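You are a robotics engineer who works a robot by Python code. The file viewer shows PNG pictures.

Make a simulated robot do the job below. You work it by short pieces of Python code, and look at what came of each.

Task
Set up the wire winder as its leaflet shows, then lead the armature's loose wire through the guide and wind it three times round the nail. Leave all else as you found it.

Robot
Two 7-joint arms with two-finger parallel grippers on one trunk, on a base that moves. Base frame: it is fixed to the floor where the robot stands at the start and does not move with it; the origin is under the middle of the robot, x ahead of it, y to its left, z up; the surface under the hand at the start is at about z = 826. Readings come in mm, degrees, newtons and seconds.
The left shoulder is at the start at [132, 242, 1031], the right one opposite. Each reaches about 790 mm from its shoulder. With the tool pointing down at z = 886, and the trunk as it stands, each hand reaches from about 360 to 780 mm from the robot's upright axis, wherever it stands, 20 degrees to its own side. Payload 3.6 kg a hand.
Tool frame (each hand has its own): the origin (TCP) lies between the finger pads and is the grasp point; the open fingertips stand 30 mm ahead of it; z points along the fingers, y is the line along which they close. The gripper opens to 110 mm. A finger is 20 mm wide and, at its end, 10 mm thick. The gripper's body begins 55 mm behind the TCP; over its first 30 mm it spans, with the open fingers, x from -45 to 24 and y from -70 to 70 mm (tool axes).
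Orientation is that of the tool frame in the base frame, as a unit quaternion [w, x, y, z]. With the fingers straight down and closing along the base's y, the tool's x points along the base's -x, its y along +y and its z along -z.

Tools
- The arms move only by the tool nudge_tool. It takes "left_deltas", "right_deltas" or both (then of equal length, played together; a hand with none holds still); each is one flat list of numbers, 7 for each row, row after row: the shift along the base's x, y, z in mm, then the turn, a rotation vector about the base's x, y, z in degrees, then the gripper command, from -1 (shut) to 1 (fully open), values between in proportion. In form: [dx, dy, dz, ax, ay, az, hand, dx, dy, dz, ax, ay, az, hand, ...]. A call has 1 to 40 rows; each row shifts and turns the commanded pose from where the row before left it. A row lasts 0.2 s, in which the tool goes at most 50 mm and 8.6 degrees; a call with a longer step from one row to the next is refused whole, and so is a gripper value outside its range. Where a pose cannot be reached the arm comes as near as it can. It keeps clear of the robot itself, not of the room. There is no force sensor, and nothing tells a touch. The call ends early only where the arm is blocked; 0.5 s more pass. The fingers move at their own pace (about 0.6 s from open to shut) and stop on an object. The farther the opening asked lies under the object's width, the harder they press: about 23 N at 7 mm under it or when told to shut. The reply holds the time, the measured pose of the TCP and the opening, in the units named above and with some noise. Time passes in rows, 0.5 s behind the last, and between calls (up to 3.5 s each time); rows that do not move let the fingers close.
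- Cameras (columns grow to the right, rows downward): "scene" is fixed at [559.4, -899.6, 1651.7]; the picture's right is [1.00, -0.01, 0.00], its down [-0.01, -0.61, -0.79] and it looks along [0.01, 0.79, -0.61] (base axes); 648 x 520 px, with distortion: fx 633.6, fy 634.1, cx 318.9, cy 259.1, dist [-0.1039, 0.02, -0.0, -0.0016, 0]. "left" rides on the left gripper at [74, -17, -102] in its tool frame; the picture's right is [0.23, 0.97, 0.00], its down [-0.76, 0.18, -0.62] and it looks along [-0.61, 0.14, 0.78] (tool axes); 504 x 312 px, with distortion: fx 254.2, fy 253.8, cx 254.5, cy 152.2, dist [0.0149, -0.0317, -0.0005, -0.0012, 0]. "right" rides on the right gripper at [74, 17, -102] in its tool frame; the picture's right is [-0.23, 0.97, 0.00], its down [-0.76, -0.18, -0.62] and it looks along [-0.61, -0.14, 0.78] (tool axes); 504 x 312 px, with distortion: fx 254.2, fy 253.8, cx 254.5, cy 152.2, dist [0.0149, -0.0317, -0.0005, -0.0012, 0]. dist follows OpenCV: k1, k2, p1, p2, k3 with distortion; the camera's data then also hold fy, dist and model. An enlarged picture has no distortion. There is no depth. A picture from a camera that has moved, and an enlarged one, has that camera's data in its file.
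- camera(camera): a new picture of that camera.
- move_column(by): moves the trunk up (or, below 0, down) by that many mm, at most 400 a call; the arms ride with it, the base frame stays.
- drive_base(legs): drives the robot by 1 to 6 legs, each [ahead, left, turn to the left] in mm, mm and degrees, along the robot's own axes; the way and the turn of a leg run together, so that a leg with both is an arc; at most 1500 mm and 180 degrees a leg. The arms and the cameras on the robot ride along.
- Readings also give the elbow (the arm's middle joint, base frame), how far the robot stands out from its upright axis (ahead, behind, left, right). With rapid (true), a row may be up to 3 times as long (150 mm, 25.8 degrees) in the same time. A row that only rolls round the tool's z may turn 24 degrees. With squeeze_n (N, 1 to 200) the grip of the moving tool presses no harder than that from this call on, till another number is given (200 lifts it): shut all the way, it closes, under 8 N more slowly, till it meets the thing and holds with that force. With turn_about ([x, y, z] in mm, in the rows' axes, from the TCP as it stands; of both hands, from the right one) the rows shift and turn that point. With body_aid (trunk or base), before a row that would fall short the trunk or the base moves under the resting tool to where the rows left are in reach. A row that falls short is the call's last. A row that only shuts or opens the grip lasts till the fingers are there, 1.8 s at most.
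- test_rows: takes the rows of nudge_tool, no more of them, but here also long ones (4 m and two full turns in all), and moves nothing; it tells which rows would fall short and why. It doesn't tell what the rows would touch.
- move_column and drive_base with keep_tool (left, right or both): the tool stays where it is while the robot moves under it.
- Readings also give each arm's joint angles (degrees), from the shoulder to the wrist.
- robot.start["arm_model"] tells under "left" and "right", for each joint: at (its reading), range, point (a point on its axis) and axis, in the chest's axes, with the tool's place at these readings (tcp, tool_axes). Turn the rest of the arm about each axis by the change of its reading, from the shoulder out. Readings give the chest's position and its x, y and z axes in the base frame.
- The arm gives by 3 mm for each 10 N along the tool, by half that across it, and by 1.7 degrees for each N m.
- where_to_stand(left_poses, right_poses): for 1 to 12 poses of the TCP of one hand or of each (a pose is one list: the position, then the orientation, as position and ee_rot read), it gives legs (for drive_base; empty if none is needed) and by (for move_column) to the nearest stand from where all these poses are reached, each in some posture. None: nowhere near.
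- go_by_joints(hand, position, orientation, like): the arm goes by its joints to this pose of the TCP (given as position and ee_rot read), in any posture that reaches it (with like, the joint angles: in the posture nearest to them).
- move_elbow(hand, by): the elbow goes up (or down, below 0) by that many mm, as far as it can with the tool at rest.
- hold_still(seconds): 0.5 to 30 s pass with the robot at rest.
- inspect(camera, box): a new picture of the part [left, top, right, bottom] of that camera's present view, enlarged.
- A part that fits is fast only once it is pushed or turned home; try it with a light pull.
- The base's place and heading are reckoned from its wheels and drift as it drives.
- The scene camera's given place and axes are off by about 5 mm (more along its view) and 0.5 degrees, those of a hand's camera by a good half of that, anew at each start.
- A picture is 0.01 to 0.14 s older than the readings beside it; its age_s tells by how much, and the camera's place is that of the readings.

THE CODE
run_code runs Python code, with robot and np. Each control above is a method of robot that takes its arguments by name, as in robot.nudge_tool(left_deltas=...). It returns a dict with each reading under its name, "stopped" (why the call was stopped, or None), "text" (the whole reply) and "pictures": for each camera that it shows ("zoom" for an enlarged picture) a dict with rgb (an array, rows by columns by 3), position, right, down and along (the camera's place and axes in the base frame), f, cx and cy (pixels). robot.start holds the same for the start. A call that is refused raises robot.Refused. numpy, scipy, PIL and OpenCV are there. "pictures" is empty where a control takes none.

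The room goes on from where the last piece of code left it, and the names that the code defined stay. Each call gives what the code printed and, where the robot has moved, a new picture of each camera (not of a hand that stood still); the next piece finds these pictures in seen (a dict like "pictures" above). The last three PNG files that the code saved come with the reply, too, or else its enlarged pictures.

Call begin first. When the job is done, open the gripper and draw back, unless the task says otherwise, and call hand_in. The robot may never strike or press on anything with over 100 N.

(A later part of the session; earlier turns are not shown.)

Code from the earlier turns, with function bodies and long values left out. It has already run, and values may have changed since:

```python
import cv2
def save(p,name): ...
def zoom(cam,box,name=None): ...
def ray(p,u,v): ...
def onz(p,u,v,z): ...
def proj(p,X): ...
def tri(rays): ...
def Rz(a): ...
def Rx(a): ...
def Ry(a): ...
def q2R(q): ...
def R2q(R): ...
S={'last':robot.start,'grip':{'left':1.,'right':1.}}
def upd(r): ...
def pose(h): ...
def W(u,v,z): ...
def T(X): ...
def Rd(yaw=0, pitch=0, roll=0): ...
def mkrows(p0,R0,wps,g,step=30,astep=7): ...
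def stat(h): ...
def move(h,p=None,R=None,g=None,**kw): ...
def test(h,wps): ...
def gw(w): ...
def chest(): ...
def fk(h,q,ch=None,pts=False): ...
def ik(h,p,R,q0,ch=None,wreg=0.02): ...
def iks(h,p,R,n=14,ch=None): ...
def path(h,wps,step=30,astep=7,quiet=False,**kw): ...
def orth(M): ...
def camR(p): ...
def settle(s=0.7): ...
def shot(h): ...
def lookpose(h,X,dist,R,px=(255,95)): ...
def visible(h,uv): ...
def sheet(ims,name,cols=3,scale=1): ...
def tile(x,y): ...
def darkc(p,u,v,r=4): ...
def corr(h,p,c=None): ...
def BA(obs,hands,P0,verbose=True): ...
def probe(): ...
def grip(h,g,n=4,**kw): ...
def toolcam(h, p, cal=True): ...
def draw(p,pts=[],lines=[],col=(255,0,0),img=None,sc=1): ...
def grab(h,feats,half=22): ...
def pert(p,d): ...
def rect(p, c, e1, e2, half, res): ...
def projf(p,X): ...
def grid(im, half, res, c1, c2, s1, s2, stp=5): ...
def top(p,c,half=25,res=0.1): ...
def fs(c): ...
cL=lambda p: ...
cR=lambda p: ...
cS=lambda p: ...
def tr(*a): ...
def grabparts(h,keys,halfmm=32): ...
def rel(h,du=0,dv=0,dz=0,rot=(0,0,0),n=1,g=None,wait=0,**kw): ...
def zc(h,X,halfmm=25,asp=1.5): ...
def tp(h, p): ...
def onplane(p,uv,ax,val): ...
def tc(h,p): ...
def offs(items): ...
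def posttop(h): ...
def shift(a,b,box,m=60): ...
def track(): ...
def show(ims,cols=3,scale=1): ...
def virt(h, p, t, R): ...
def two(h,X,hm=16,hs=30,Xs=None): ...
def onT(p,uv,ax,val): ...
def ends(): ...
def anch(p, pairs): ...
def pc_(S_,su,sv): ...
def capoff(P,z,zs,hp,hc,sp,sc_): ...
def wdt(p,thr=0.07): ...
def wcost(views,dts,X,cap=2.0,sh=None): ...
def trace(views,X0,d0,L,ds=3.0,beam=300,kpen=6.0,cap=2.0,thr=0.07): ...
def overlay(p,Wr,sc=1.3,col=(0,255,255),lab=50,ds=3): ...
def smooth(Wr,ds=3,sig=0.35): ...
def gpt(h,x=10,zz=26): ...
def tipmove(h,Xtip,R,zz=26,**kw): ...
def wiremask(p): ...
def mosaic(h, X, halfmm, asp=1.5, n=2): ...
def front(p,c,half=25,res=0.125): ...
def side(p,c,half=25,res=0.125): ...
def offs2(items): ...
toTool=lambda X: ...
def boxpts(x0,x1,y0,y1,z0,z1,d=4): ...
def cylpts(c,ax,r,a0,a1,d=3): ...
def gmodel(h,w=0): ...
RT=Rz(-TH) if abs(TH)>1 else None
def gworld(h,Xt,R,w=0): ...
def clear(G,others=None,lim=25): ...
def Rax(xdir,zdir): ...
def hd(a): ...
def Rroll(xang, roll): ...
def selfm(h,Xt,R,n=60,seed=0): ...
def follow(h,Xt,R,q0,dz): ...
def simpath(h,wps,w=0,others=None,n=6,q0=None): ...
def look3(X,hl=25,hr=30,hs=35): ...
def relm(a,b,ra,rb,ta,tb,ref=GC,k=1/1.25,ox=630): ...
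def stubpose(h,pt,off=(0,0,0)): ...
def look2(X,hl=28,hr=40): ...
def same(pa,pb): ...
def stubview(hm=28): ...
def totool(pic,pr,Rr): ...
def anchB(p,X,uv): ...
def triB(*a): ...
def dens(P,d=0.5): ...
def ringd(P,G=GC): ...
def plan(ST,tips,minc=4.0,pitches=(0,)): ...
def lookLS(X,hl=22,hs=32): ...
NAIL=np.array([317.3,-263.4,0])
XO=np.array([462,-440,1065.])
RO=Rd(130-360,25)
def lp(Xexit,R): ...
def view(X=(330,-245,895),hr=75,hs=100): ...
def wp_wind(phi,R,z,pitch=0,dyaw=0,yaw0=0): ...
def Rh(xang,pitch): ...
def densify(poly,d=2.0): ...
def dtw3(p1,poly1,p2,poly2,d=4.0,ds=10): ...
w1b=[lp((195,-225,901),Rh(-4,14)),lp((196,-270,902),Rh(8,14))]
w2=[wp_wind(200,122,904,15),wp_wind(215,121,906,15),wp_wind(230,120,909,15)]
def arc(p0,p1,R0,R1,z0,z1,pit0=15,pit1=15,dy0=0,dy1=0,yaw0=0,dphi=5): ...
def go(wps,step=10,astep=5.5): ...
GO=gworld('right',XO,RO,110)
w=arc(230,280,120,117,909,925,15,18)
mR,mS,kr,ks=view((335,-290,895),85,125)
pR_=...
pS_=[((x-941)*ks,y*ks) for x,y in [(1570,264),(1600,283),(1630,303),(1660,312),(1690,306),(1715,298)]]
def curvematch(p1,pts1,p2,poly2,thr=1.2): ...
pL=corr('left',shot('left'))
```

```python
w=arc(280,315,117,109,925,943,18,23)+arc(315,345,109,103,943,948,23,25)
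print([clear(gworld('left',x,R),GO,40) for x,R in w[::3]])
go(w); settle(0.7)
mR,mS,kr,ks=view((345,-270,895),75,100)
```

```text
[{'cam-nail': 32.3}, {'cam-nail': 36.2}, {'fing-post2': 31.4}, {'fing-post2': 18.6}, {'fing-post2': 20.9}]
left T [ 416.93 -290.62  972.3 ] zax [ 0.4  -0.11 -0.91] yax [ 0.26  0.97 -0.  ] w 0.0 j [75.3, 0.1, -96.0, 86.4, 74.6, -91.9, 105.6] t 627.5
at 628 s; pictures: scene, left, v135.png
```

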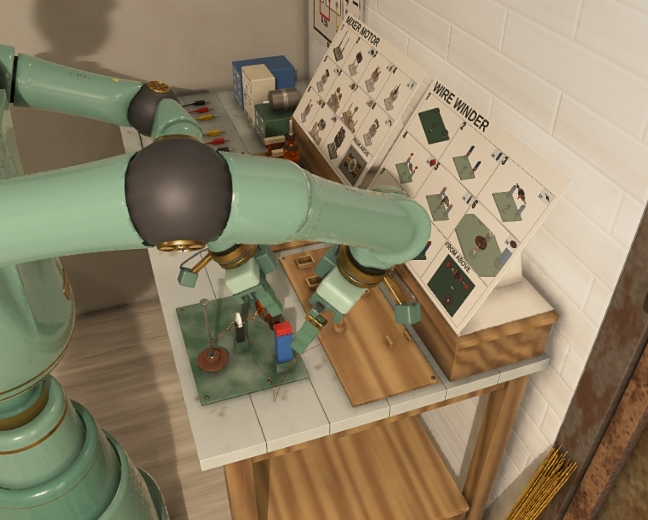

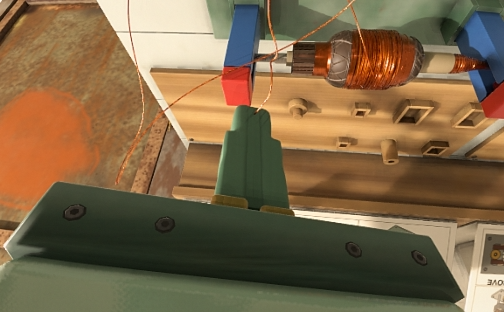

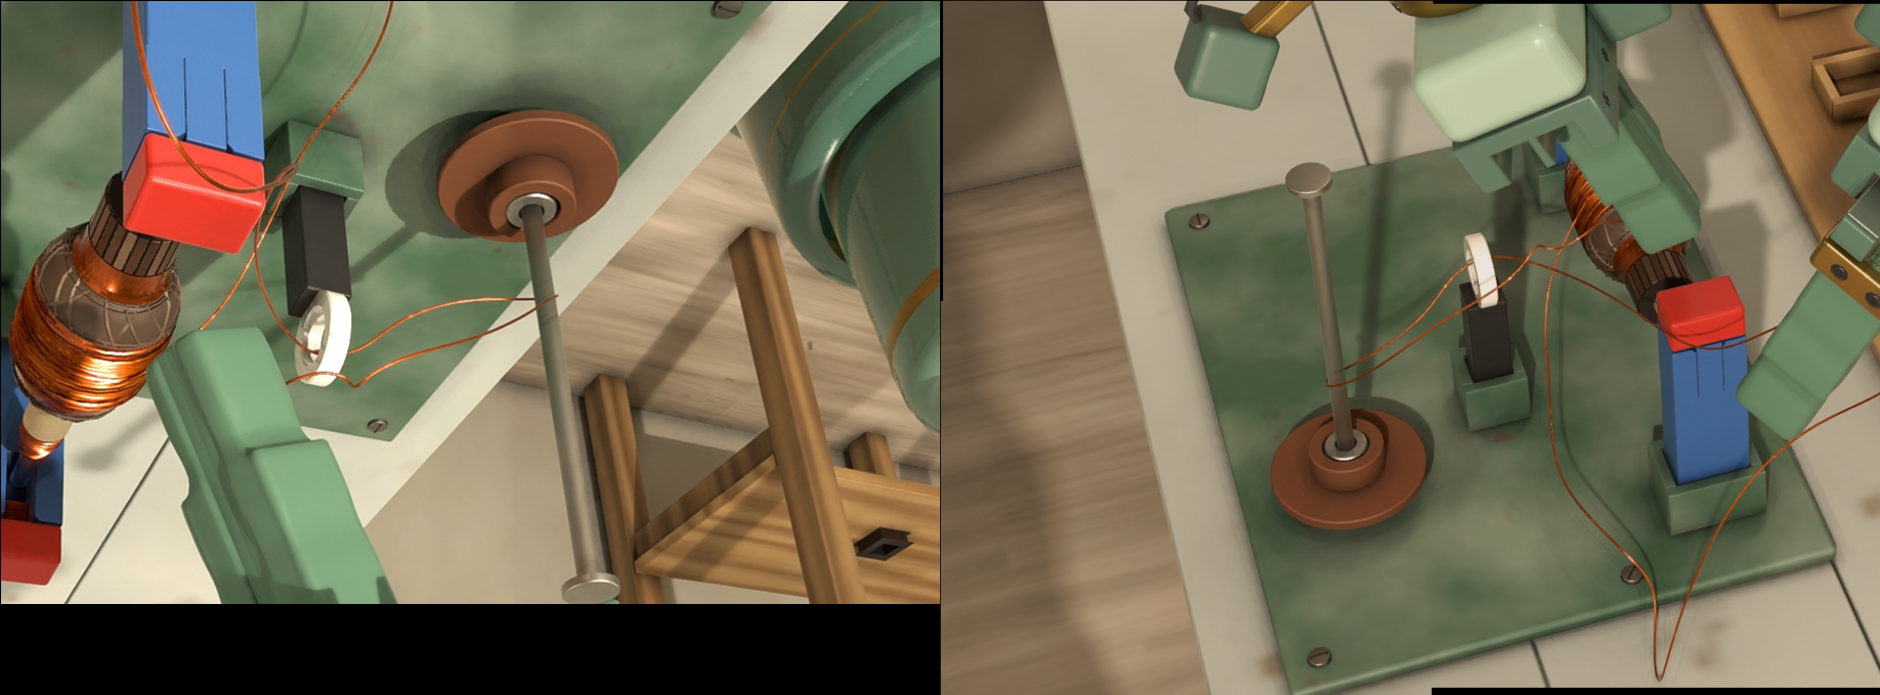

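```python
pR_=[(x*kr,y*kr) for x,y in [(556,297),(530,310),(480,333),(430,347),(390,361),(365,378),(355,385),(340,377),(315,376),(288,384)]]
pS_=[((x-941)*ks,y*ks) for x,y in [(1345,384),(1380,368),(1420,342),(1460,315),(1495,293),(1520,272),(1537,246),(1560,246),(1590,228)]]
curvematch(mS,pS_,mR,pR_)
```

```text
[532. 505.] [ 319. -270.  886.] 0.08 R 7 phi -77
[578. 484.] [ 330. -277.  897.] 0.1 R 19 phi -47
[630. 450.] [ 344. -281.  908.] 0.04 R 32 phi -34
[683. 415.] [ 357. -282.  917.] 0.07 R 44 phi -25
[729. 386.] [ 370. -282.  923.] 0.03 R 56 phi -20
[762. 358.] [ 379. -280.  928.] 0.03 R 64 phi -16
[784. 324.] [ 388. -266.  924.] 0.05 R 71 phi -2
[815. 324.] [ 394. -277.  932.] 0.05 R 77 phi -10
[854. 300.] [ 403. -280.  939.] 0.54 R 88 phi -11
at 628 s; pictures: none, as the robot has not moved
```

```python
w=arc(345,390,103,105,948,940,25,22,0,-5)
go(w); settle(0.5)
mR,mS,kr,ks=view((345,-250,895),65,85)
w=arc(390,435,105,105,940,934,22,18,-5,-28)
simpath('left',w[2::3],0,GO,n=3)
test('left',[(W(*x),R) for x,R in w])
```

```text
MISS [ 0.34 -0.21 -2.62] | ["left joints allow a turn about the tool's z of: [320.0, -20.0]", 'trunk travel left (down, up): [-405.0, 358.0]']
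left T [ 409.84 -210.51  960.6 ] zax [ 0.34  0.16 -0.93] yax [-0.42  0.91  0.  ] w 0.0 j [76.1, 4.9, -97.8, 90.3, 87.3, -110.1, 150.2] t 630.4
[ 393. -188.  961.] [  76.    8.  -98.   95.   91. -113.  160.] 0.0 el [ 307.   59. 1192.] wr [ 336. -224. 1139.]
[ 372. -171.  959.] [  82.   10. -105.  100.   96. -108.  170.] 0.0 el [ 314.   67. 1217.] wr [ 323. -211. 1138.]
[ 347. -160.  957.] [ 112.   -9. -139.  104.  105.  -62.  172.] 0.0 el [ 308.  -23. 1365.] wr [ 306. -203. 1138.]
{}
every row is in reach
at 631 s; pictures: scene, left, v136.png
```

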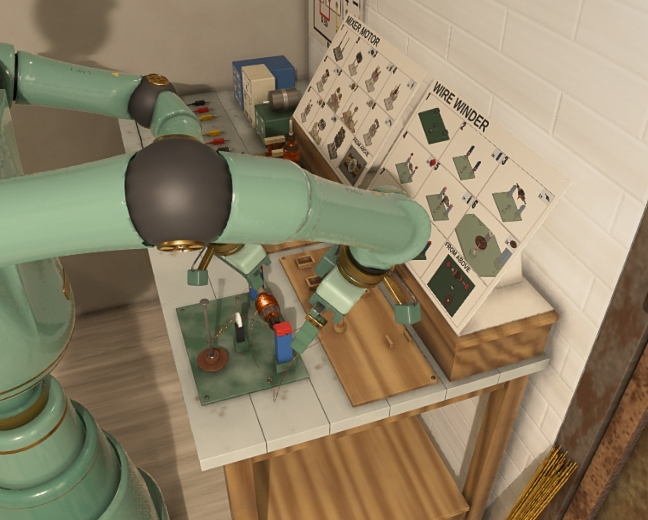

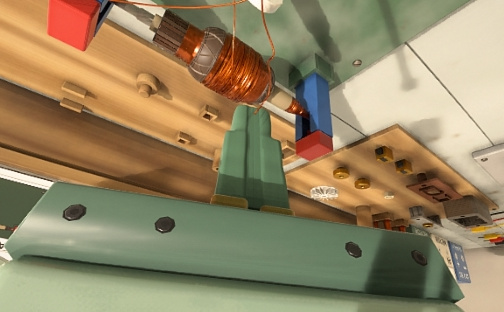

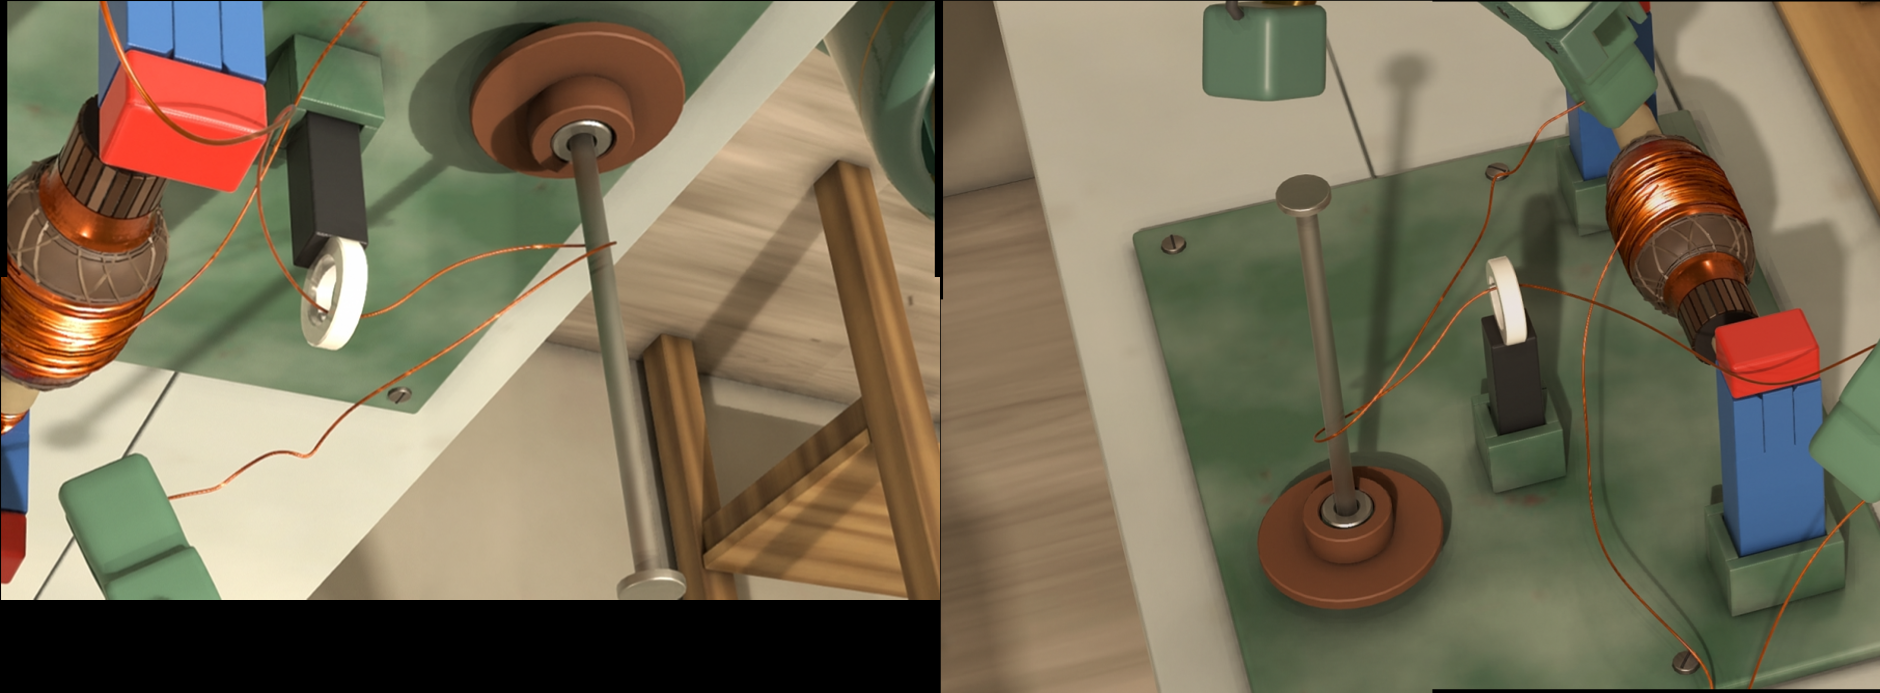

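```python
w=arc(390,445,105,104,940,932,22,18,-5,-42)
go(w); settle(0.7)
mR,mS,kr,ks=view((335,-230,900),70,90)
```

```text
left T [ 329.73 -158.06  956.2 ] zax [ 0.23  0.21 -0.95] yax [-0.69  0.73 -0.01] w 0.0 j [117.8, -16.2, -145.0, 108.5, 102.6, -49.7, 172.7] t 633.5
at 636 s; pictures: scene, left, v137.png
```

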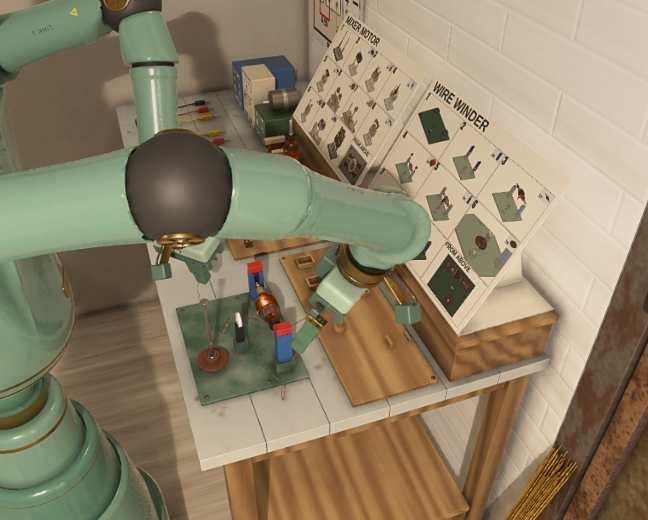

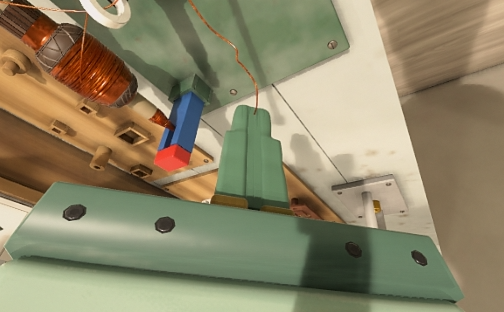

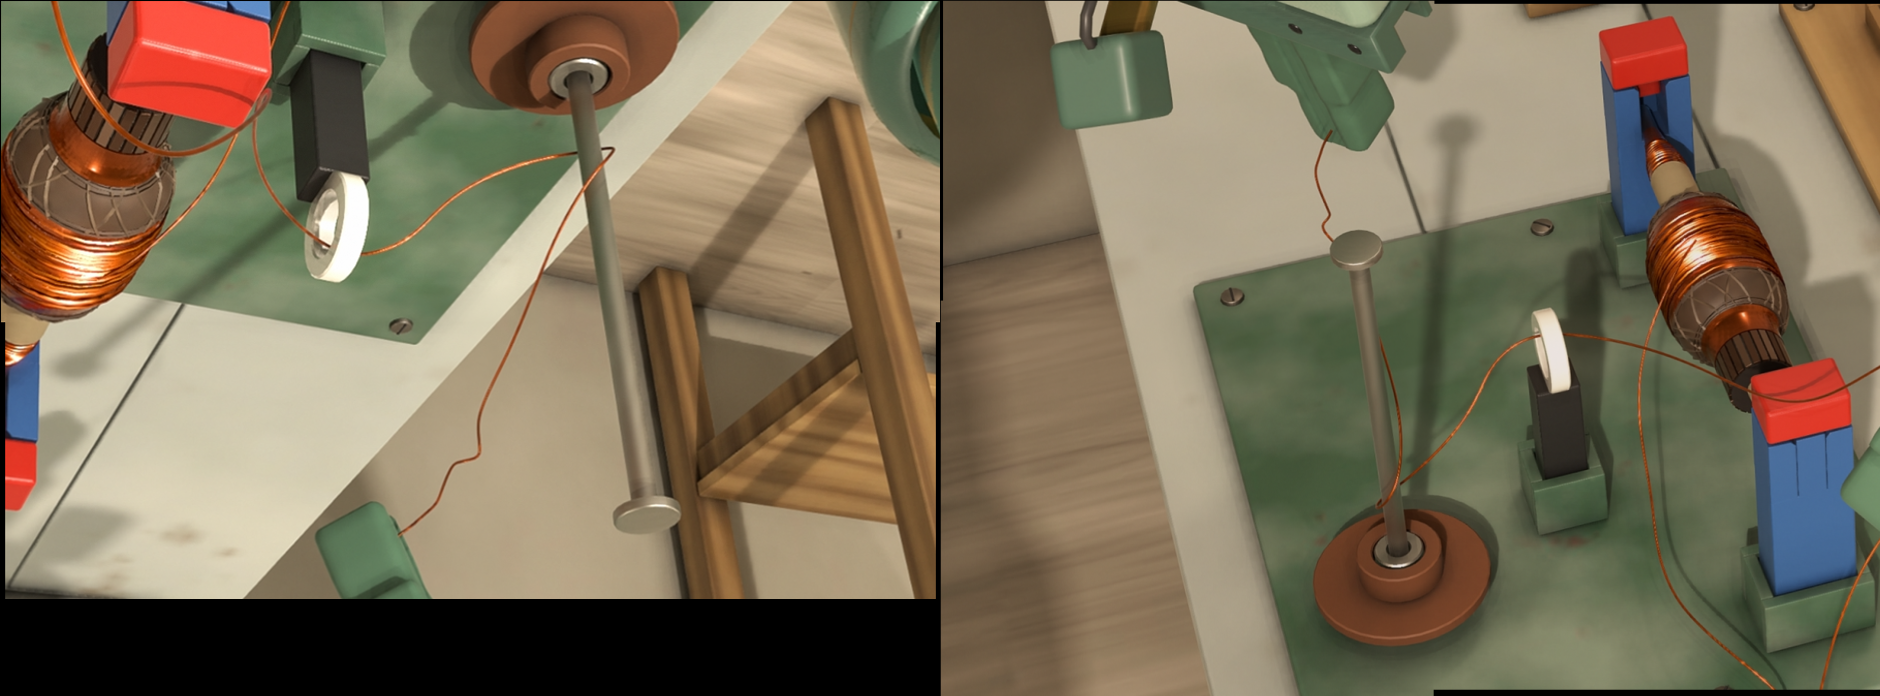

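```python
grip('left',gw(12),3); grip('left',gw(40),4); grip('left',gw(70),4); settle(1.5)
mR,mS,kr,ks=view((345,-225,900),70,90)
```

```text
at 644 s; pictures: scene, left, v138.png
```

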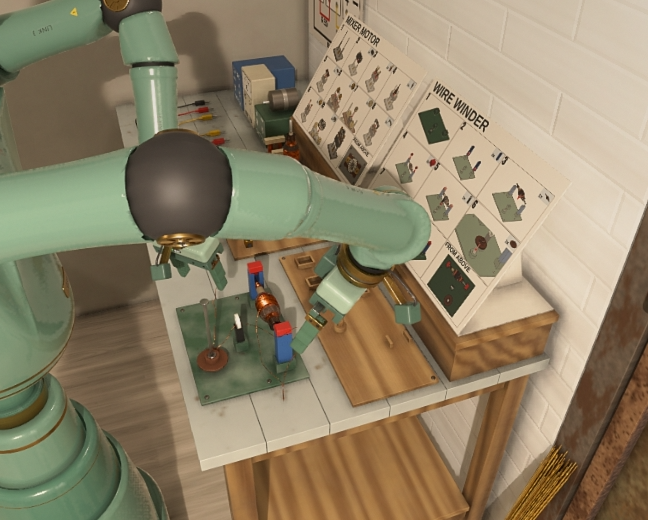

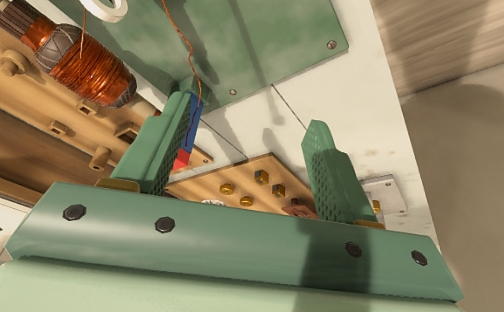

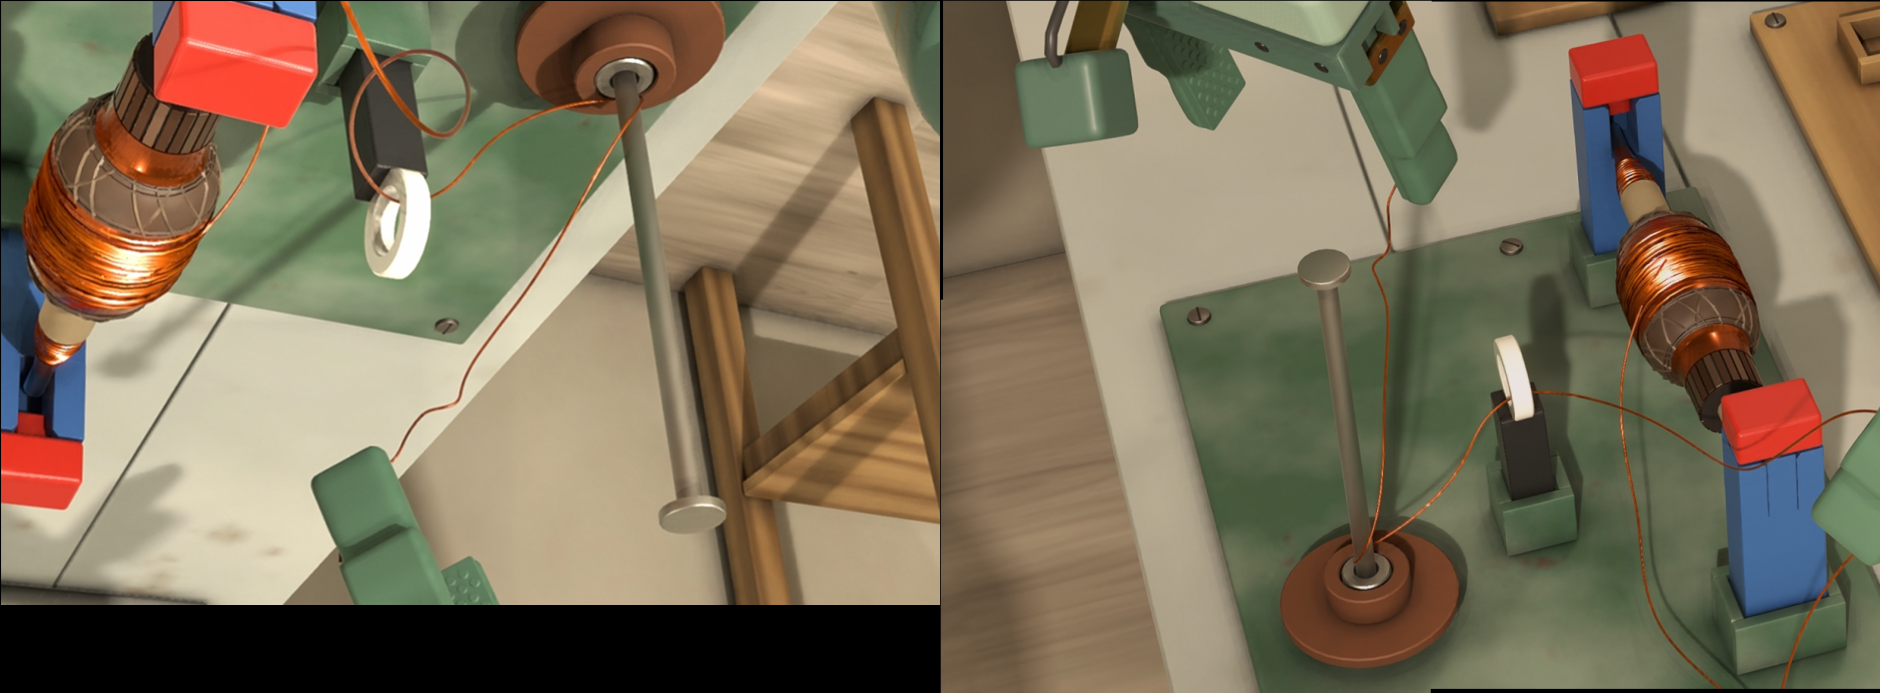

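```python
w=[wp_wind(435,106,936,18,-35),wp_wind(425,108,945,16,-30),wp_wind(420,112,965,12,-28),wp_wind(420,115,1000,5,-35)]
path('left',[(W(*x),R) for x,R in w],step=4,astep=3); settle(2)
mR,mS,kr,ks=view((350,-225,900),70,90)
```

```text
MISS [-1.72  1.51  1.31] | ["left joints allow a turn about the tool's z of: [320.0, -60.0]", 'trunk travel left (down, up): [-405.0, 358.0]']
left T [ 380.45 -158.86 1023.1 ] zax [ 0.08  0.03 -1.  ] yax [-0.42  0.91 -0.  ] w 70.1 j [114.0, 8.3, -127.5, 103.2, 116.7, -64.3, 129.3] t 649.9
at 652 s; pictures: scene, left, v139.png
```

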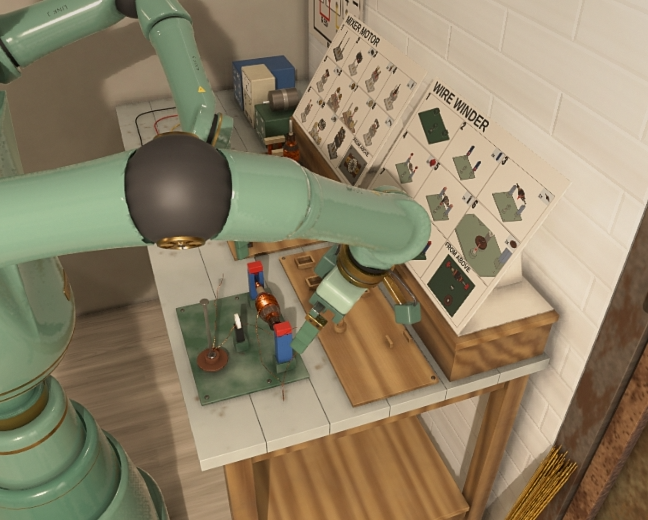

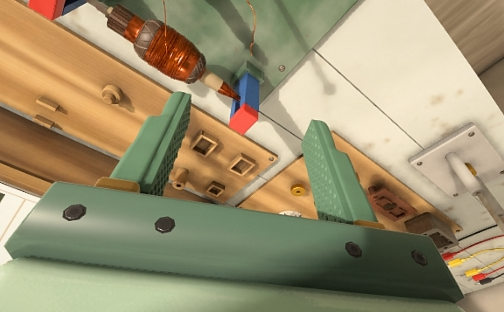

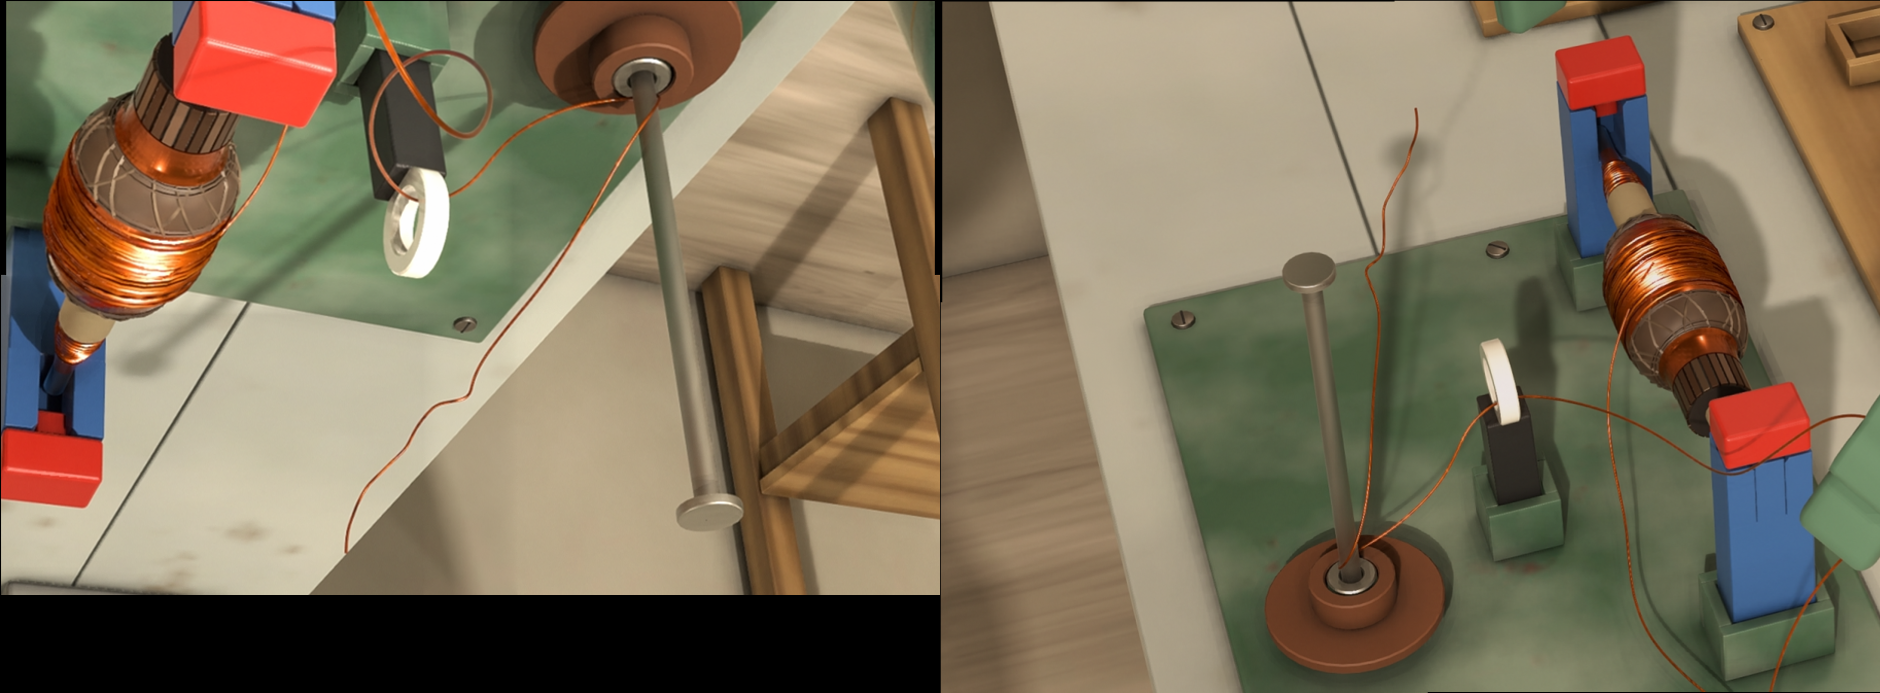

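```python
def recon(pr_,ps_,ds=8):
    Wt,e1,e2=dtw3(mR,[(x*kr,y*kr) for x,y in pr_],mS,[((x-941)*ks,y*ks) for x,y in ps_],d=2.5,ds=ds); print('err',round(e1,2),round(e2,2))
    for i,p in enumerate(Wt):
        d=Wt[min(i+1,len(Wt)-1)]-Wt[max(i-1,0)]
        print(i*ds,p.round(1),'R',round(np.hypot(*(p-NAIL)[:2])),'phi',round(np.degrees(np.arctan2(*(p-NAIL)[1::-1]))),'head',round(np.degrees(np.arctan2(d[1],d[0]))),'slope',round(np.degrees(np.arctan2(d[2],np.hypot(d[0],d[1])))))
    return Wt
Wt=recon([(659,97),(645,125),(615,170),(580,228),(540,285),(500,338),(475,372),(466,397),(445,403),(428,415),(410,447),(385,468),(365,490),(352,520),(346,552)],
 [(1341,568),(1352,552),(1363,520),(1370,460),(1375,400),(1379,340),(1376,298),(1367,272),(1380,260),(1384,240),(1384,210),(1393,180),(1407,160),(1415,135),(1416,108)])
```

```text
err 0.17 1.19
0 [ 314.2 -265.5  857.6] R 4 phi -146 head -7 slope 61
8 [ 318.1 -265.9  864.6] R 3 phi -73 head 13 slope 60
16 [ 321.8 -263.7  871.2] R 5 phi -4 head 47 slope 50
24 [ 324.8 -258.6  876.5] R 9 phi 33 head 62 slope 42
32 [ 327.4 -253.1  881.8] R 14 phi 46 head 66 slope 42
40 [ 329.7 -247.7  887.1] R 20 phi 52 head 67 slope 39
48 [ 332.2 -241.6  891.8] R 26 phi 56 head 69 slope 34
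56 [ 334.5 -235.2  895.9] R 33 phi 59 head 70 slope 31
64 [ 336.8 -228.8  900.1] R 40 phi 61 head 70 slope 30
72 [ 339.2 -222.3  904. ] R 47 phi 62 head 71 slope 24
80 [ 341.4 -215.1  906.6] R 54 phi 63 head 81 slope 15
88 [ 341.6 -207.3  908.2] R 61 phi 67 head 92 slope 19
96 [ 341.  -200.4  911.6] R 67 phi 69 head 66 slope 23
104 [ 346.7 -196.1  913.3] R 73 phi 66 head 55 slope 16
112 [ 349.1 -188.9  915.6] R 81 phi 67 head 72 slope 27
120 [ 351.  -182.9  920.4] R 87 phi 67 head 67 slope 27
128 [ 354.4 -176.1  922.8] R 95 phi 67 head 44 slope 34
136 [ 359.4 -174.6  928.5] R 98 phi 65 head 10 slope 55
144 [ 363.1 -174.6  935.6] R 100 phi 63 head 11 slope 69
152 [ 365.  -173.5  943.2] R 102 phi 62 head 42 slope 74
160 [ 365.6 -172.4  947.2] R 103 phi 62 head 63 slope 73
at 652 s; pictures: none, as the robot has not moved
```

```python
EX=np.array([10,0,24.])
def grasp_pose(Xexit,yaw,pitch):
    Rm=Rd(yaw-360,pitch); return np.array(Xexit,float)-RT@Rm@EX,Rm
Xtop=np.array([370,-165,1025.])
path('left',[(W(*Xtop),Rd(y-360,0),gw(34)) for y in (380,300,220,150,100,76)],step=15,astep=8)
print(S['last']["left joints allow a turn about the tool's z of"],T(S['last']['left_elbow']))
Xg,Rg=grasp_pose((353.5,-180,921.5),74,15)
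print([(RT@Rg).T.dot(p-Xg).round(1).tolist() for p in Wt[13:]])
Xa=Xg-RT@Rg@np.array([0,0,32.])
simpath('left',[(Xa,Rg),(Xg,Rg)],34,GO)
test('left',[(W(*Xa),Rg),(W(*Xg),Rg)])
```

```text
left T [ 370.68 -165.27 1024.8 ] zax [-0.01 -0.   -1.  ] yax [-0.97  0.24  0.01] w 34.1 j [77.9, 18.8, -84.6, 102.1, 113.1, -114.1, -164.0] t 661.4
[10.0, -360.0] [ 307.41  116.28 1205.2 ]
[[28.8, 2.1, 27.4], [21.0, 1.8, 27.2], [13.6, 1.6, 24.1], [5.8, 0.2, 23.8], [1.6, -4.2, 19.0], [-1.2, -7.7, 12.4], [-4.7, -9.3, 5.4], [-6.9, -9.5, 1.9]]
[ 352. -185.  978.] [  76.    7.  -93.   96.  111. -126. -152.] 0.0 el [ 309.   55. 1188.] wr [ 339. -232. 1162.]
[ 354. -177.  947.] [  71.    8.  -93.   94.  105. -124. -156.] 0.0 el [ 299.   60. 1163.] wr [ 341. -224. 1131.]
{}
every row is in reach
at 661 s; pictures: scene, left
```

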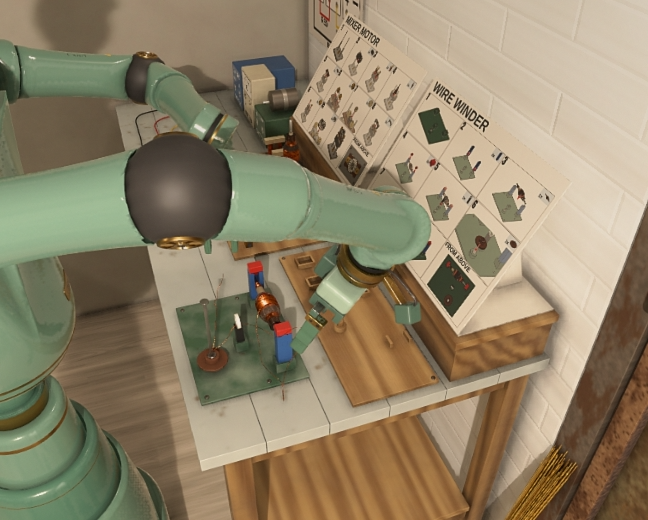

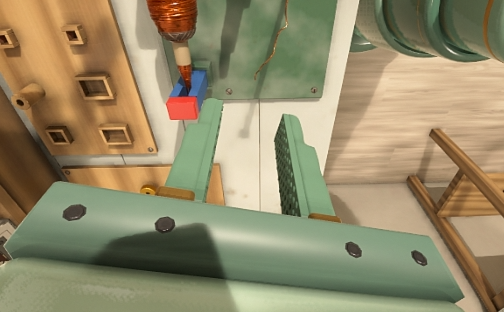

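```python
Xg,Rg=grasp_pose((352.3,-183.5,920.0),63,18)
print([(RT@Rg).T.dot(p-Xg).round(1).tolist() for p in Wt[13:]])
Xa=Xg-RT@Rg@np.array([0,0,35.])
test('left',[(W(*Xa),Rg),(W(*Xg),Rg)])
path('left',[(W(*Xa),Rg)],step=10,astep=4)
path('left',[(W(*Xg),Rg,gw(26))],step=5); settle(0.7)
def look3b(X,hl=25,hr=35,hs=40):
    a=zc('left',X,hl,1.6); b=zc('right',X,hr,1.6); c=zc('scene',X,hs,1.6)
    show([cv2.resize(p['rgb'],None,fx=630/p['rgb'].shape[1],fy=630/p['rgb'].shape[1],interpolation=cv2.INTER_CUBIC) for p in (a,b,c)],3)
    return a,b,c
a,b,c=look3b((354,-183,925))
```

```text
[[25.1, -0.7, 26.1], [17.3, 0.4, 26.2], [9.9, 1.5, 23.6], [2.0, 1.5, 23.7], [-3.2, -2.3, 19.4], [-7.0, -5.6, 13.2], [-11.1, -6.8, 6.4], [-13.5, -6.8, 3.0]]
every row is in reach
left T [ 347.22 -191.85  978.9 ] zax [ 0.14  0.27 -0.95] yax [-0.89  0.45 -0.  ] w 34.1 j [79.0, 5.2, -98.0, 96.9, 109.6, -123.2, -160.1] t 663.5
left T [ 353.91 -182.08  945.7 ] zax [ 0.14  0.28 -0.95] yax [-0.89  0.45  0.  ] w 26.2 j [74.6, 6.3, -98.6, 94.3, 103.3, -121.1, -164.0] t 665.4
at 666 s; pictures: scene, left, v140.png
```

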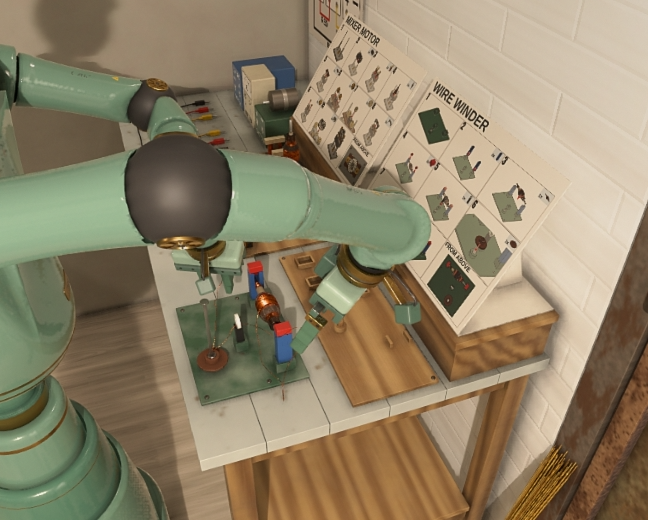

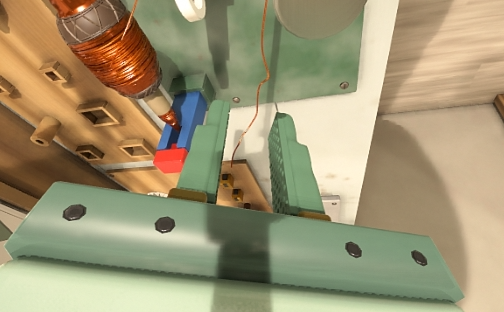

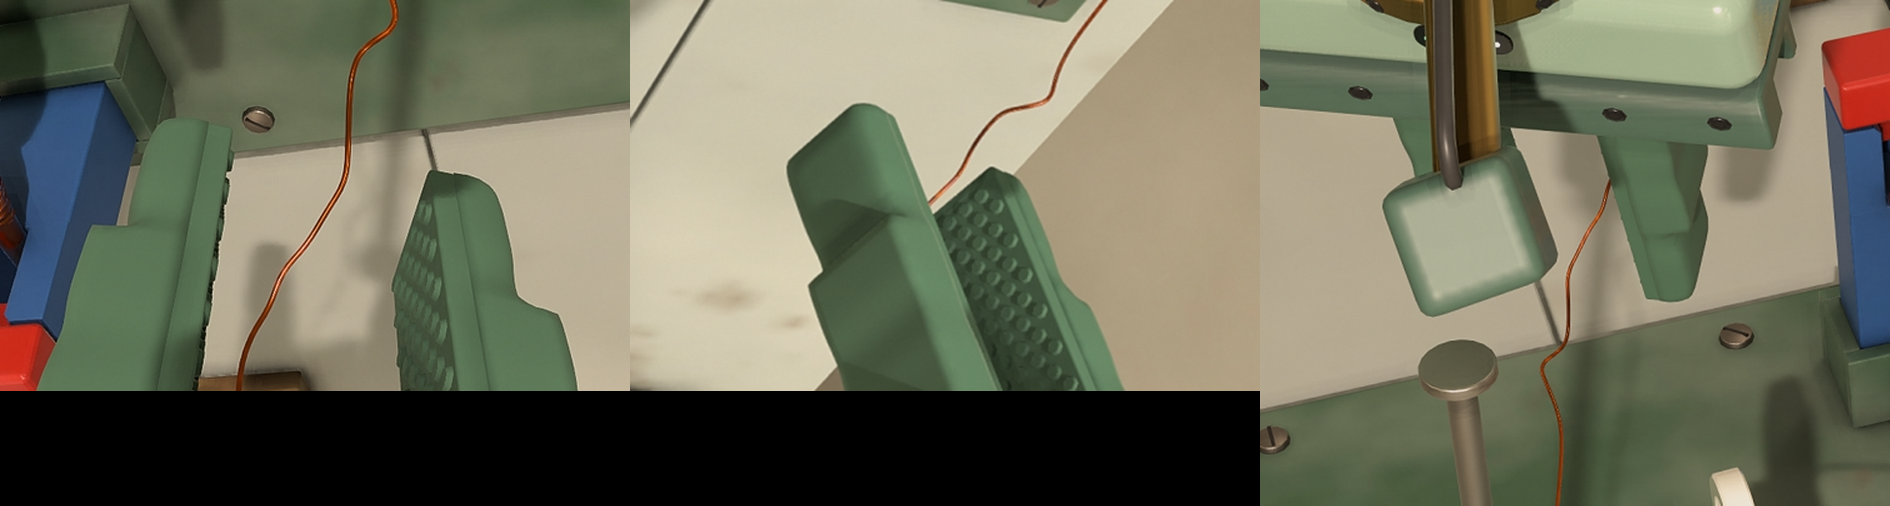

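```python
grip('left',gw(8),4); grip('left',-1,4); settle(0.7)
a=zc('left',(350,-187,920),20,1.6); pl,Rl=tp('left',a)
im=draw(a,pts=[pl+Rl@np.array([10,0,z]) for z in (15,20,25,30)],sc=1.3)
show([im],1)
mR,mS,kr,ks=view((385,-310,910),95,125)
```

```text
at 676 s; pictures: scene, left, v141.png, v142.png
```

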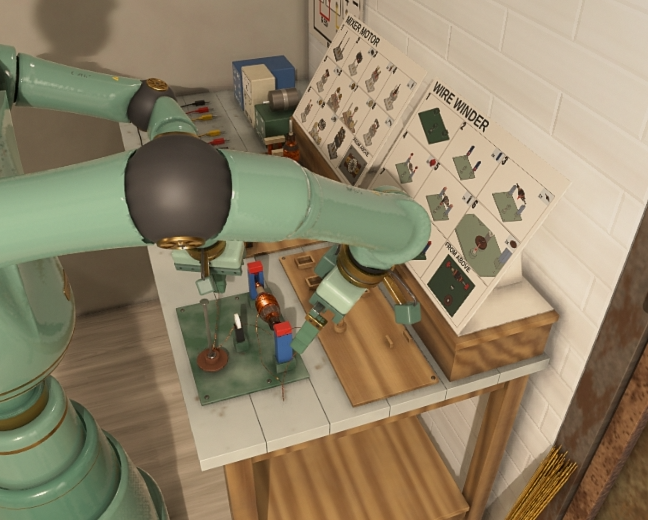

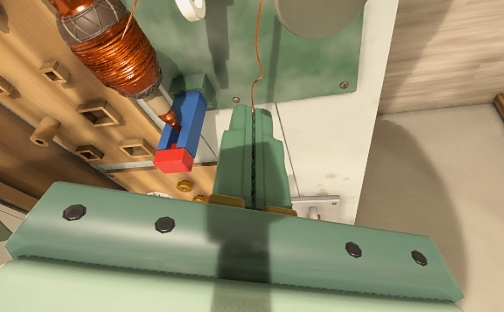

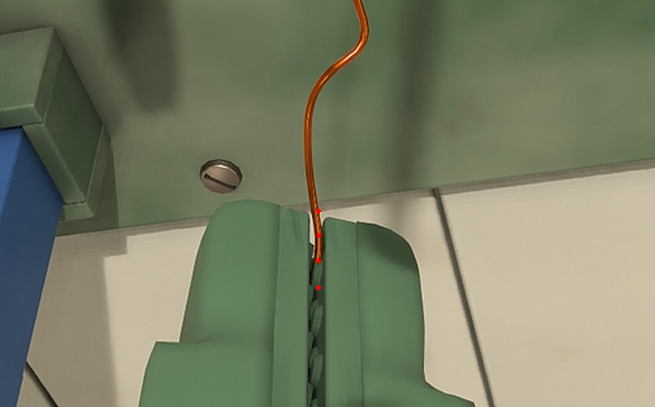

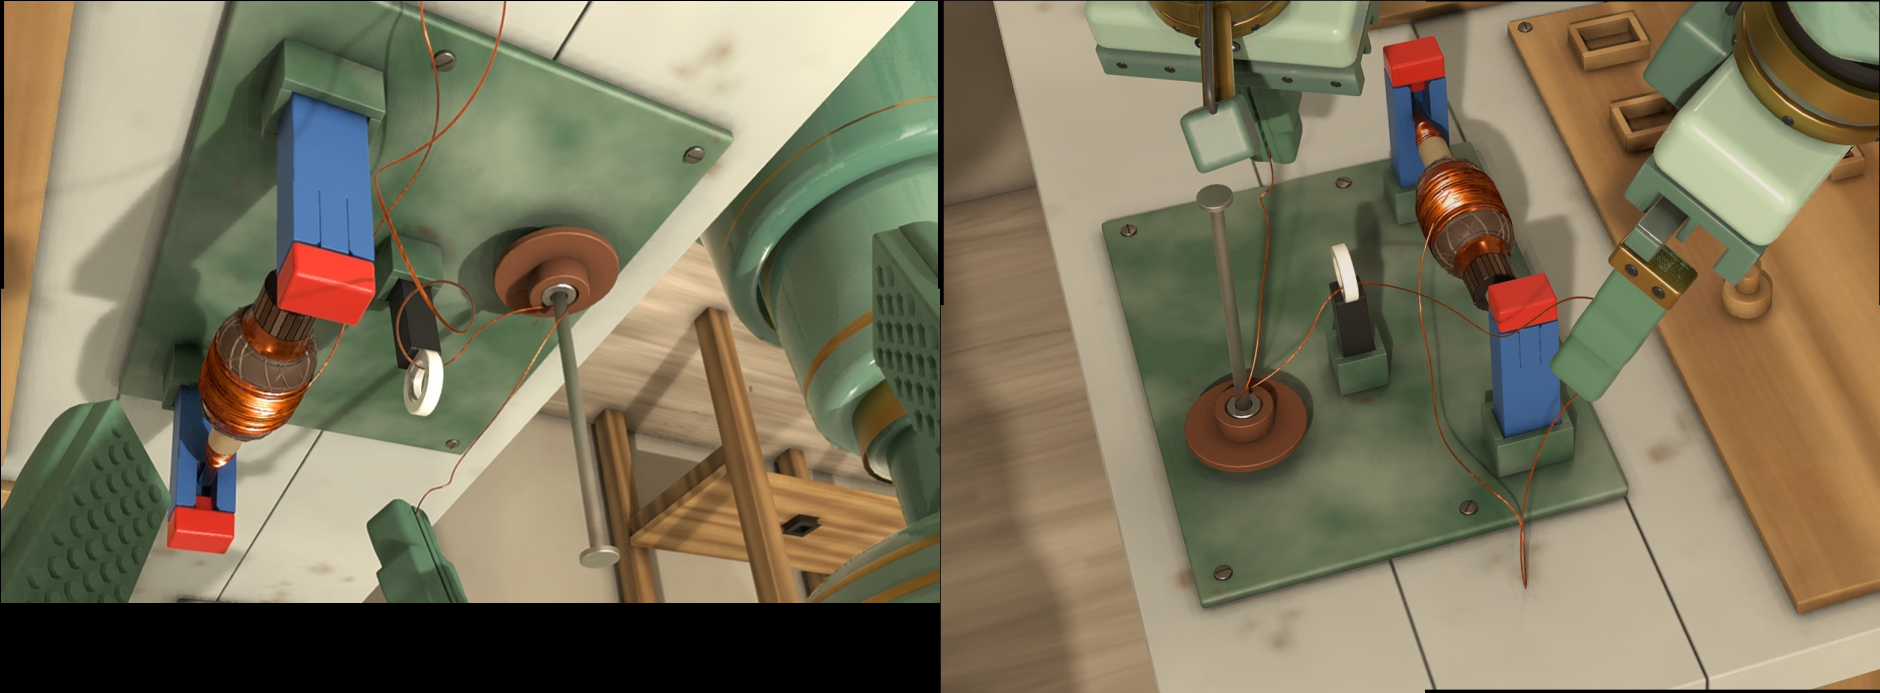

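```python
settle(0.5); stat('left'); print(S['grip'])
pR_=[(x*kr,y*kr) for x,y in [(420,368),(406,355),(398,330),(402,302),(418,285),(440,281),(462,291),(474,312),(468,329),(455,330),(435,310),(410,268),(390,225),(378,180)]]
pS_=[((x-941)*ks,y*ks) for x,y in [(1365,285),(1395,286),(1430,298),(1465,318),(1495,334),(1515,331),(1540,315),(1565,301),(1590,298)]]
curvematch(mS,pS_,mR,pR_)
```

```text
left T [ 353.28 -181.13  946.  ] zax [ 0.14  0.28 -0.95] yax [-0.89  0.45  0.  ] w 0.0 j [74.6, 6.4, -98.6, 94.3, 103.4, -121.1, -164.0] t 680.0
{'left': -1, 'right': 1}
[566. 380.] [ 377. -250.  893.] 0.06 R 61 phi 12
[606. 382.] [ 387. -265.  903.] 0.02 R 70 phi -2
[652. 398.] [ 399. -281.  906.] 0.02 R 83 phi -12
[699. 424.] [ 403. -323.  932.] 0.02 R 105 phi -35
[739. 446.] [ 413. -332.  928.] 0.0 R 118 phi -35
[766. 442.] [ 419. -341.  936.] 0.04 R 128 phi -37
[799. 420.] [ 427. -350.  951.] 0.01 R 140 phi -38
[832. 402.] [ 435. -361.  966.] 0.05 R 153 phi -40
[866. 398.] [ 441. -374.  978.] 0.02 R 166 phi -42
at 680 s; pictures: scene
```

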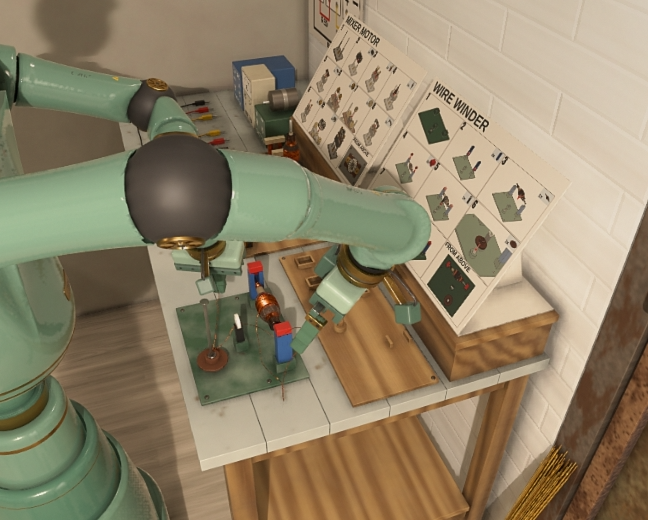

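```python
def spiral(p0,p1,c0,cr,zc0,zr,ph0,zs,pits,dys,dphi=5):
    out=[]
    for ph in np.linspace(p0,p1,max(1,int(round((p1-p0)/dphi)))+1)[1:]:
        c=c0-cr*(ph-ph0)/360; zc_=zc0+zr*(ph-ph0)/360
        z=np.interp(ph,*zip(*zs)); R=np.sqrt(c*c-(z-zc_)**2)
        out.append(wp_wind(ph,R,z,np.interp(ph,*zip(*pits)),np.interp(ph,*zip(*dys))))
    print('end R',round(R,1),'z',round(z,1),'chord',round(c,1)); return out
ZS=[(66,920),(140,902),(255,902),(325,928),(385,932),(445,922)]; PT=[(66,18),(140,14),(255,14),(325,20),(385,20),(445,16)]; DY=[(66,-3),(120,0),(370,0),(445,-42)]
sp=lambda a_,b_:spiral(a_,b_,104,27,863,9,66,ZS,PT,DY)
w=sp(66,445); 
worst={}
for x,R in w[::2]:
    for k_,v in clear(gworld('left',x,R),GO,25).items(): worst[k_]=min(worst.get(k_,99),v)
print(worst); test('left',[(W(*x),R) for x,R in w[5::6]])
go(sp(66,190)); settle(0.6)
mR,mS,kr,ks=view((315,-255,885),60,80)
```

```text
end R 57.1 z 922.0 chord 75.6
{'cam-nail': 24.3, 'fing-guide': 18.3, 'body-nail': 22.7}
every row is in reach
end R 87.6 z 902.0 chord 94.7
MISS [-0.17 -1.08 -2.31] | ["left joints allow a turn about the tool's z of: [130.0, -250.0]", 'trunk travel left (down, up): [-405.0, 358.0]']
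left T [ 226.99 -280.38  925.4 ] zax [-0.24 -0.04 -0.97] yax [ 0.17 -0.98 -0.01] w 0.0 j [73.8, -1.4, -104.1, 94.9, 108.1, -88.9, -45.6] t 689.4
at 692 s; pictures: scene, left, v143.png
```

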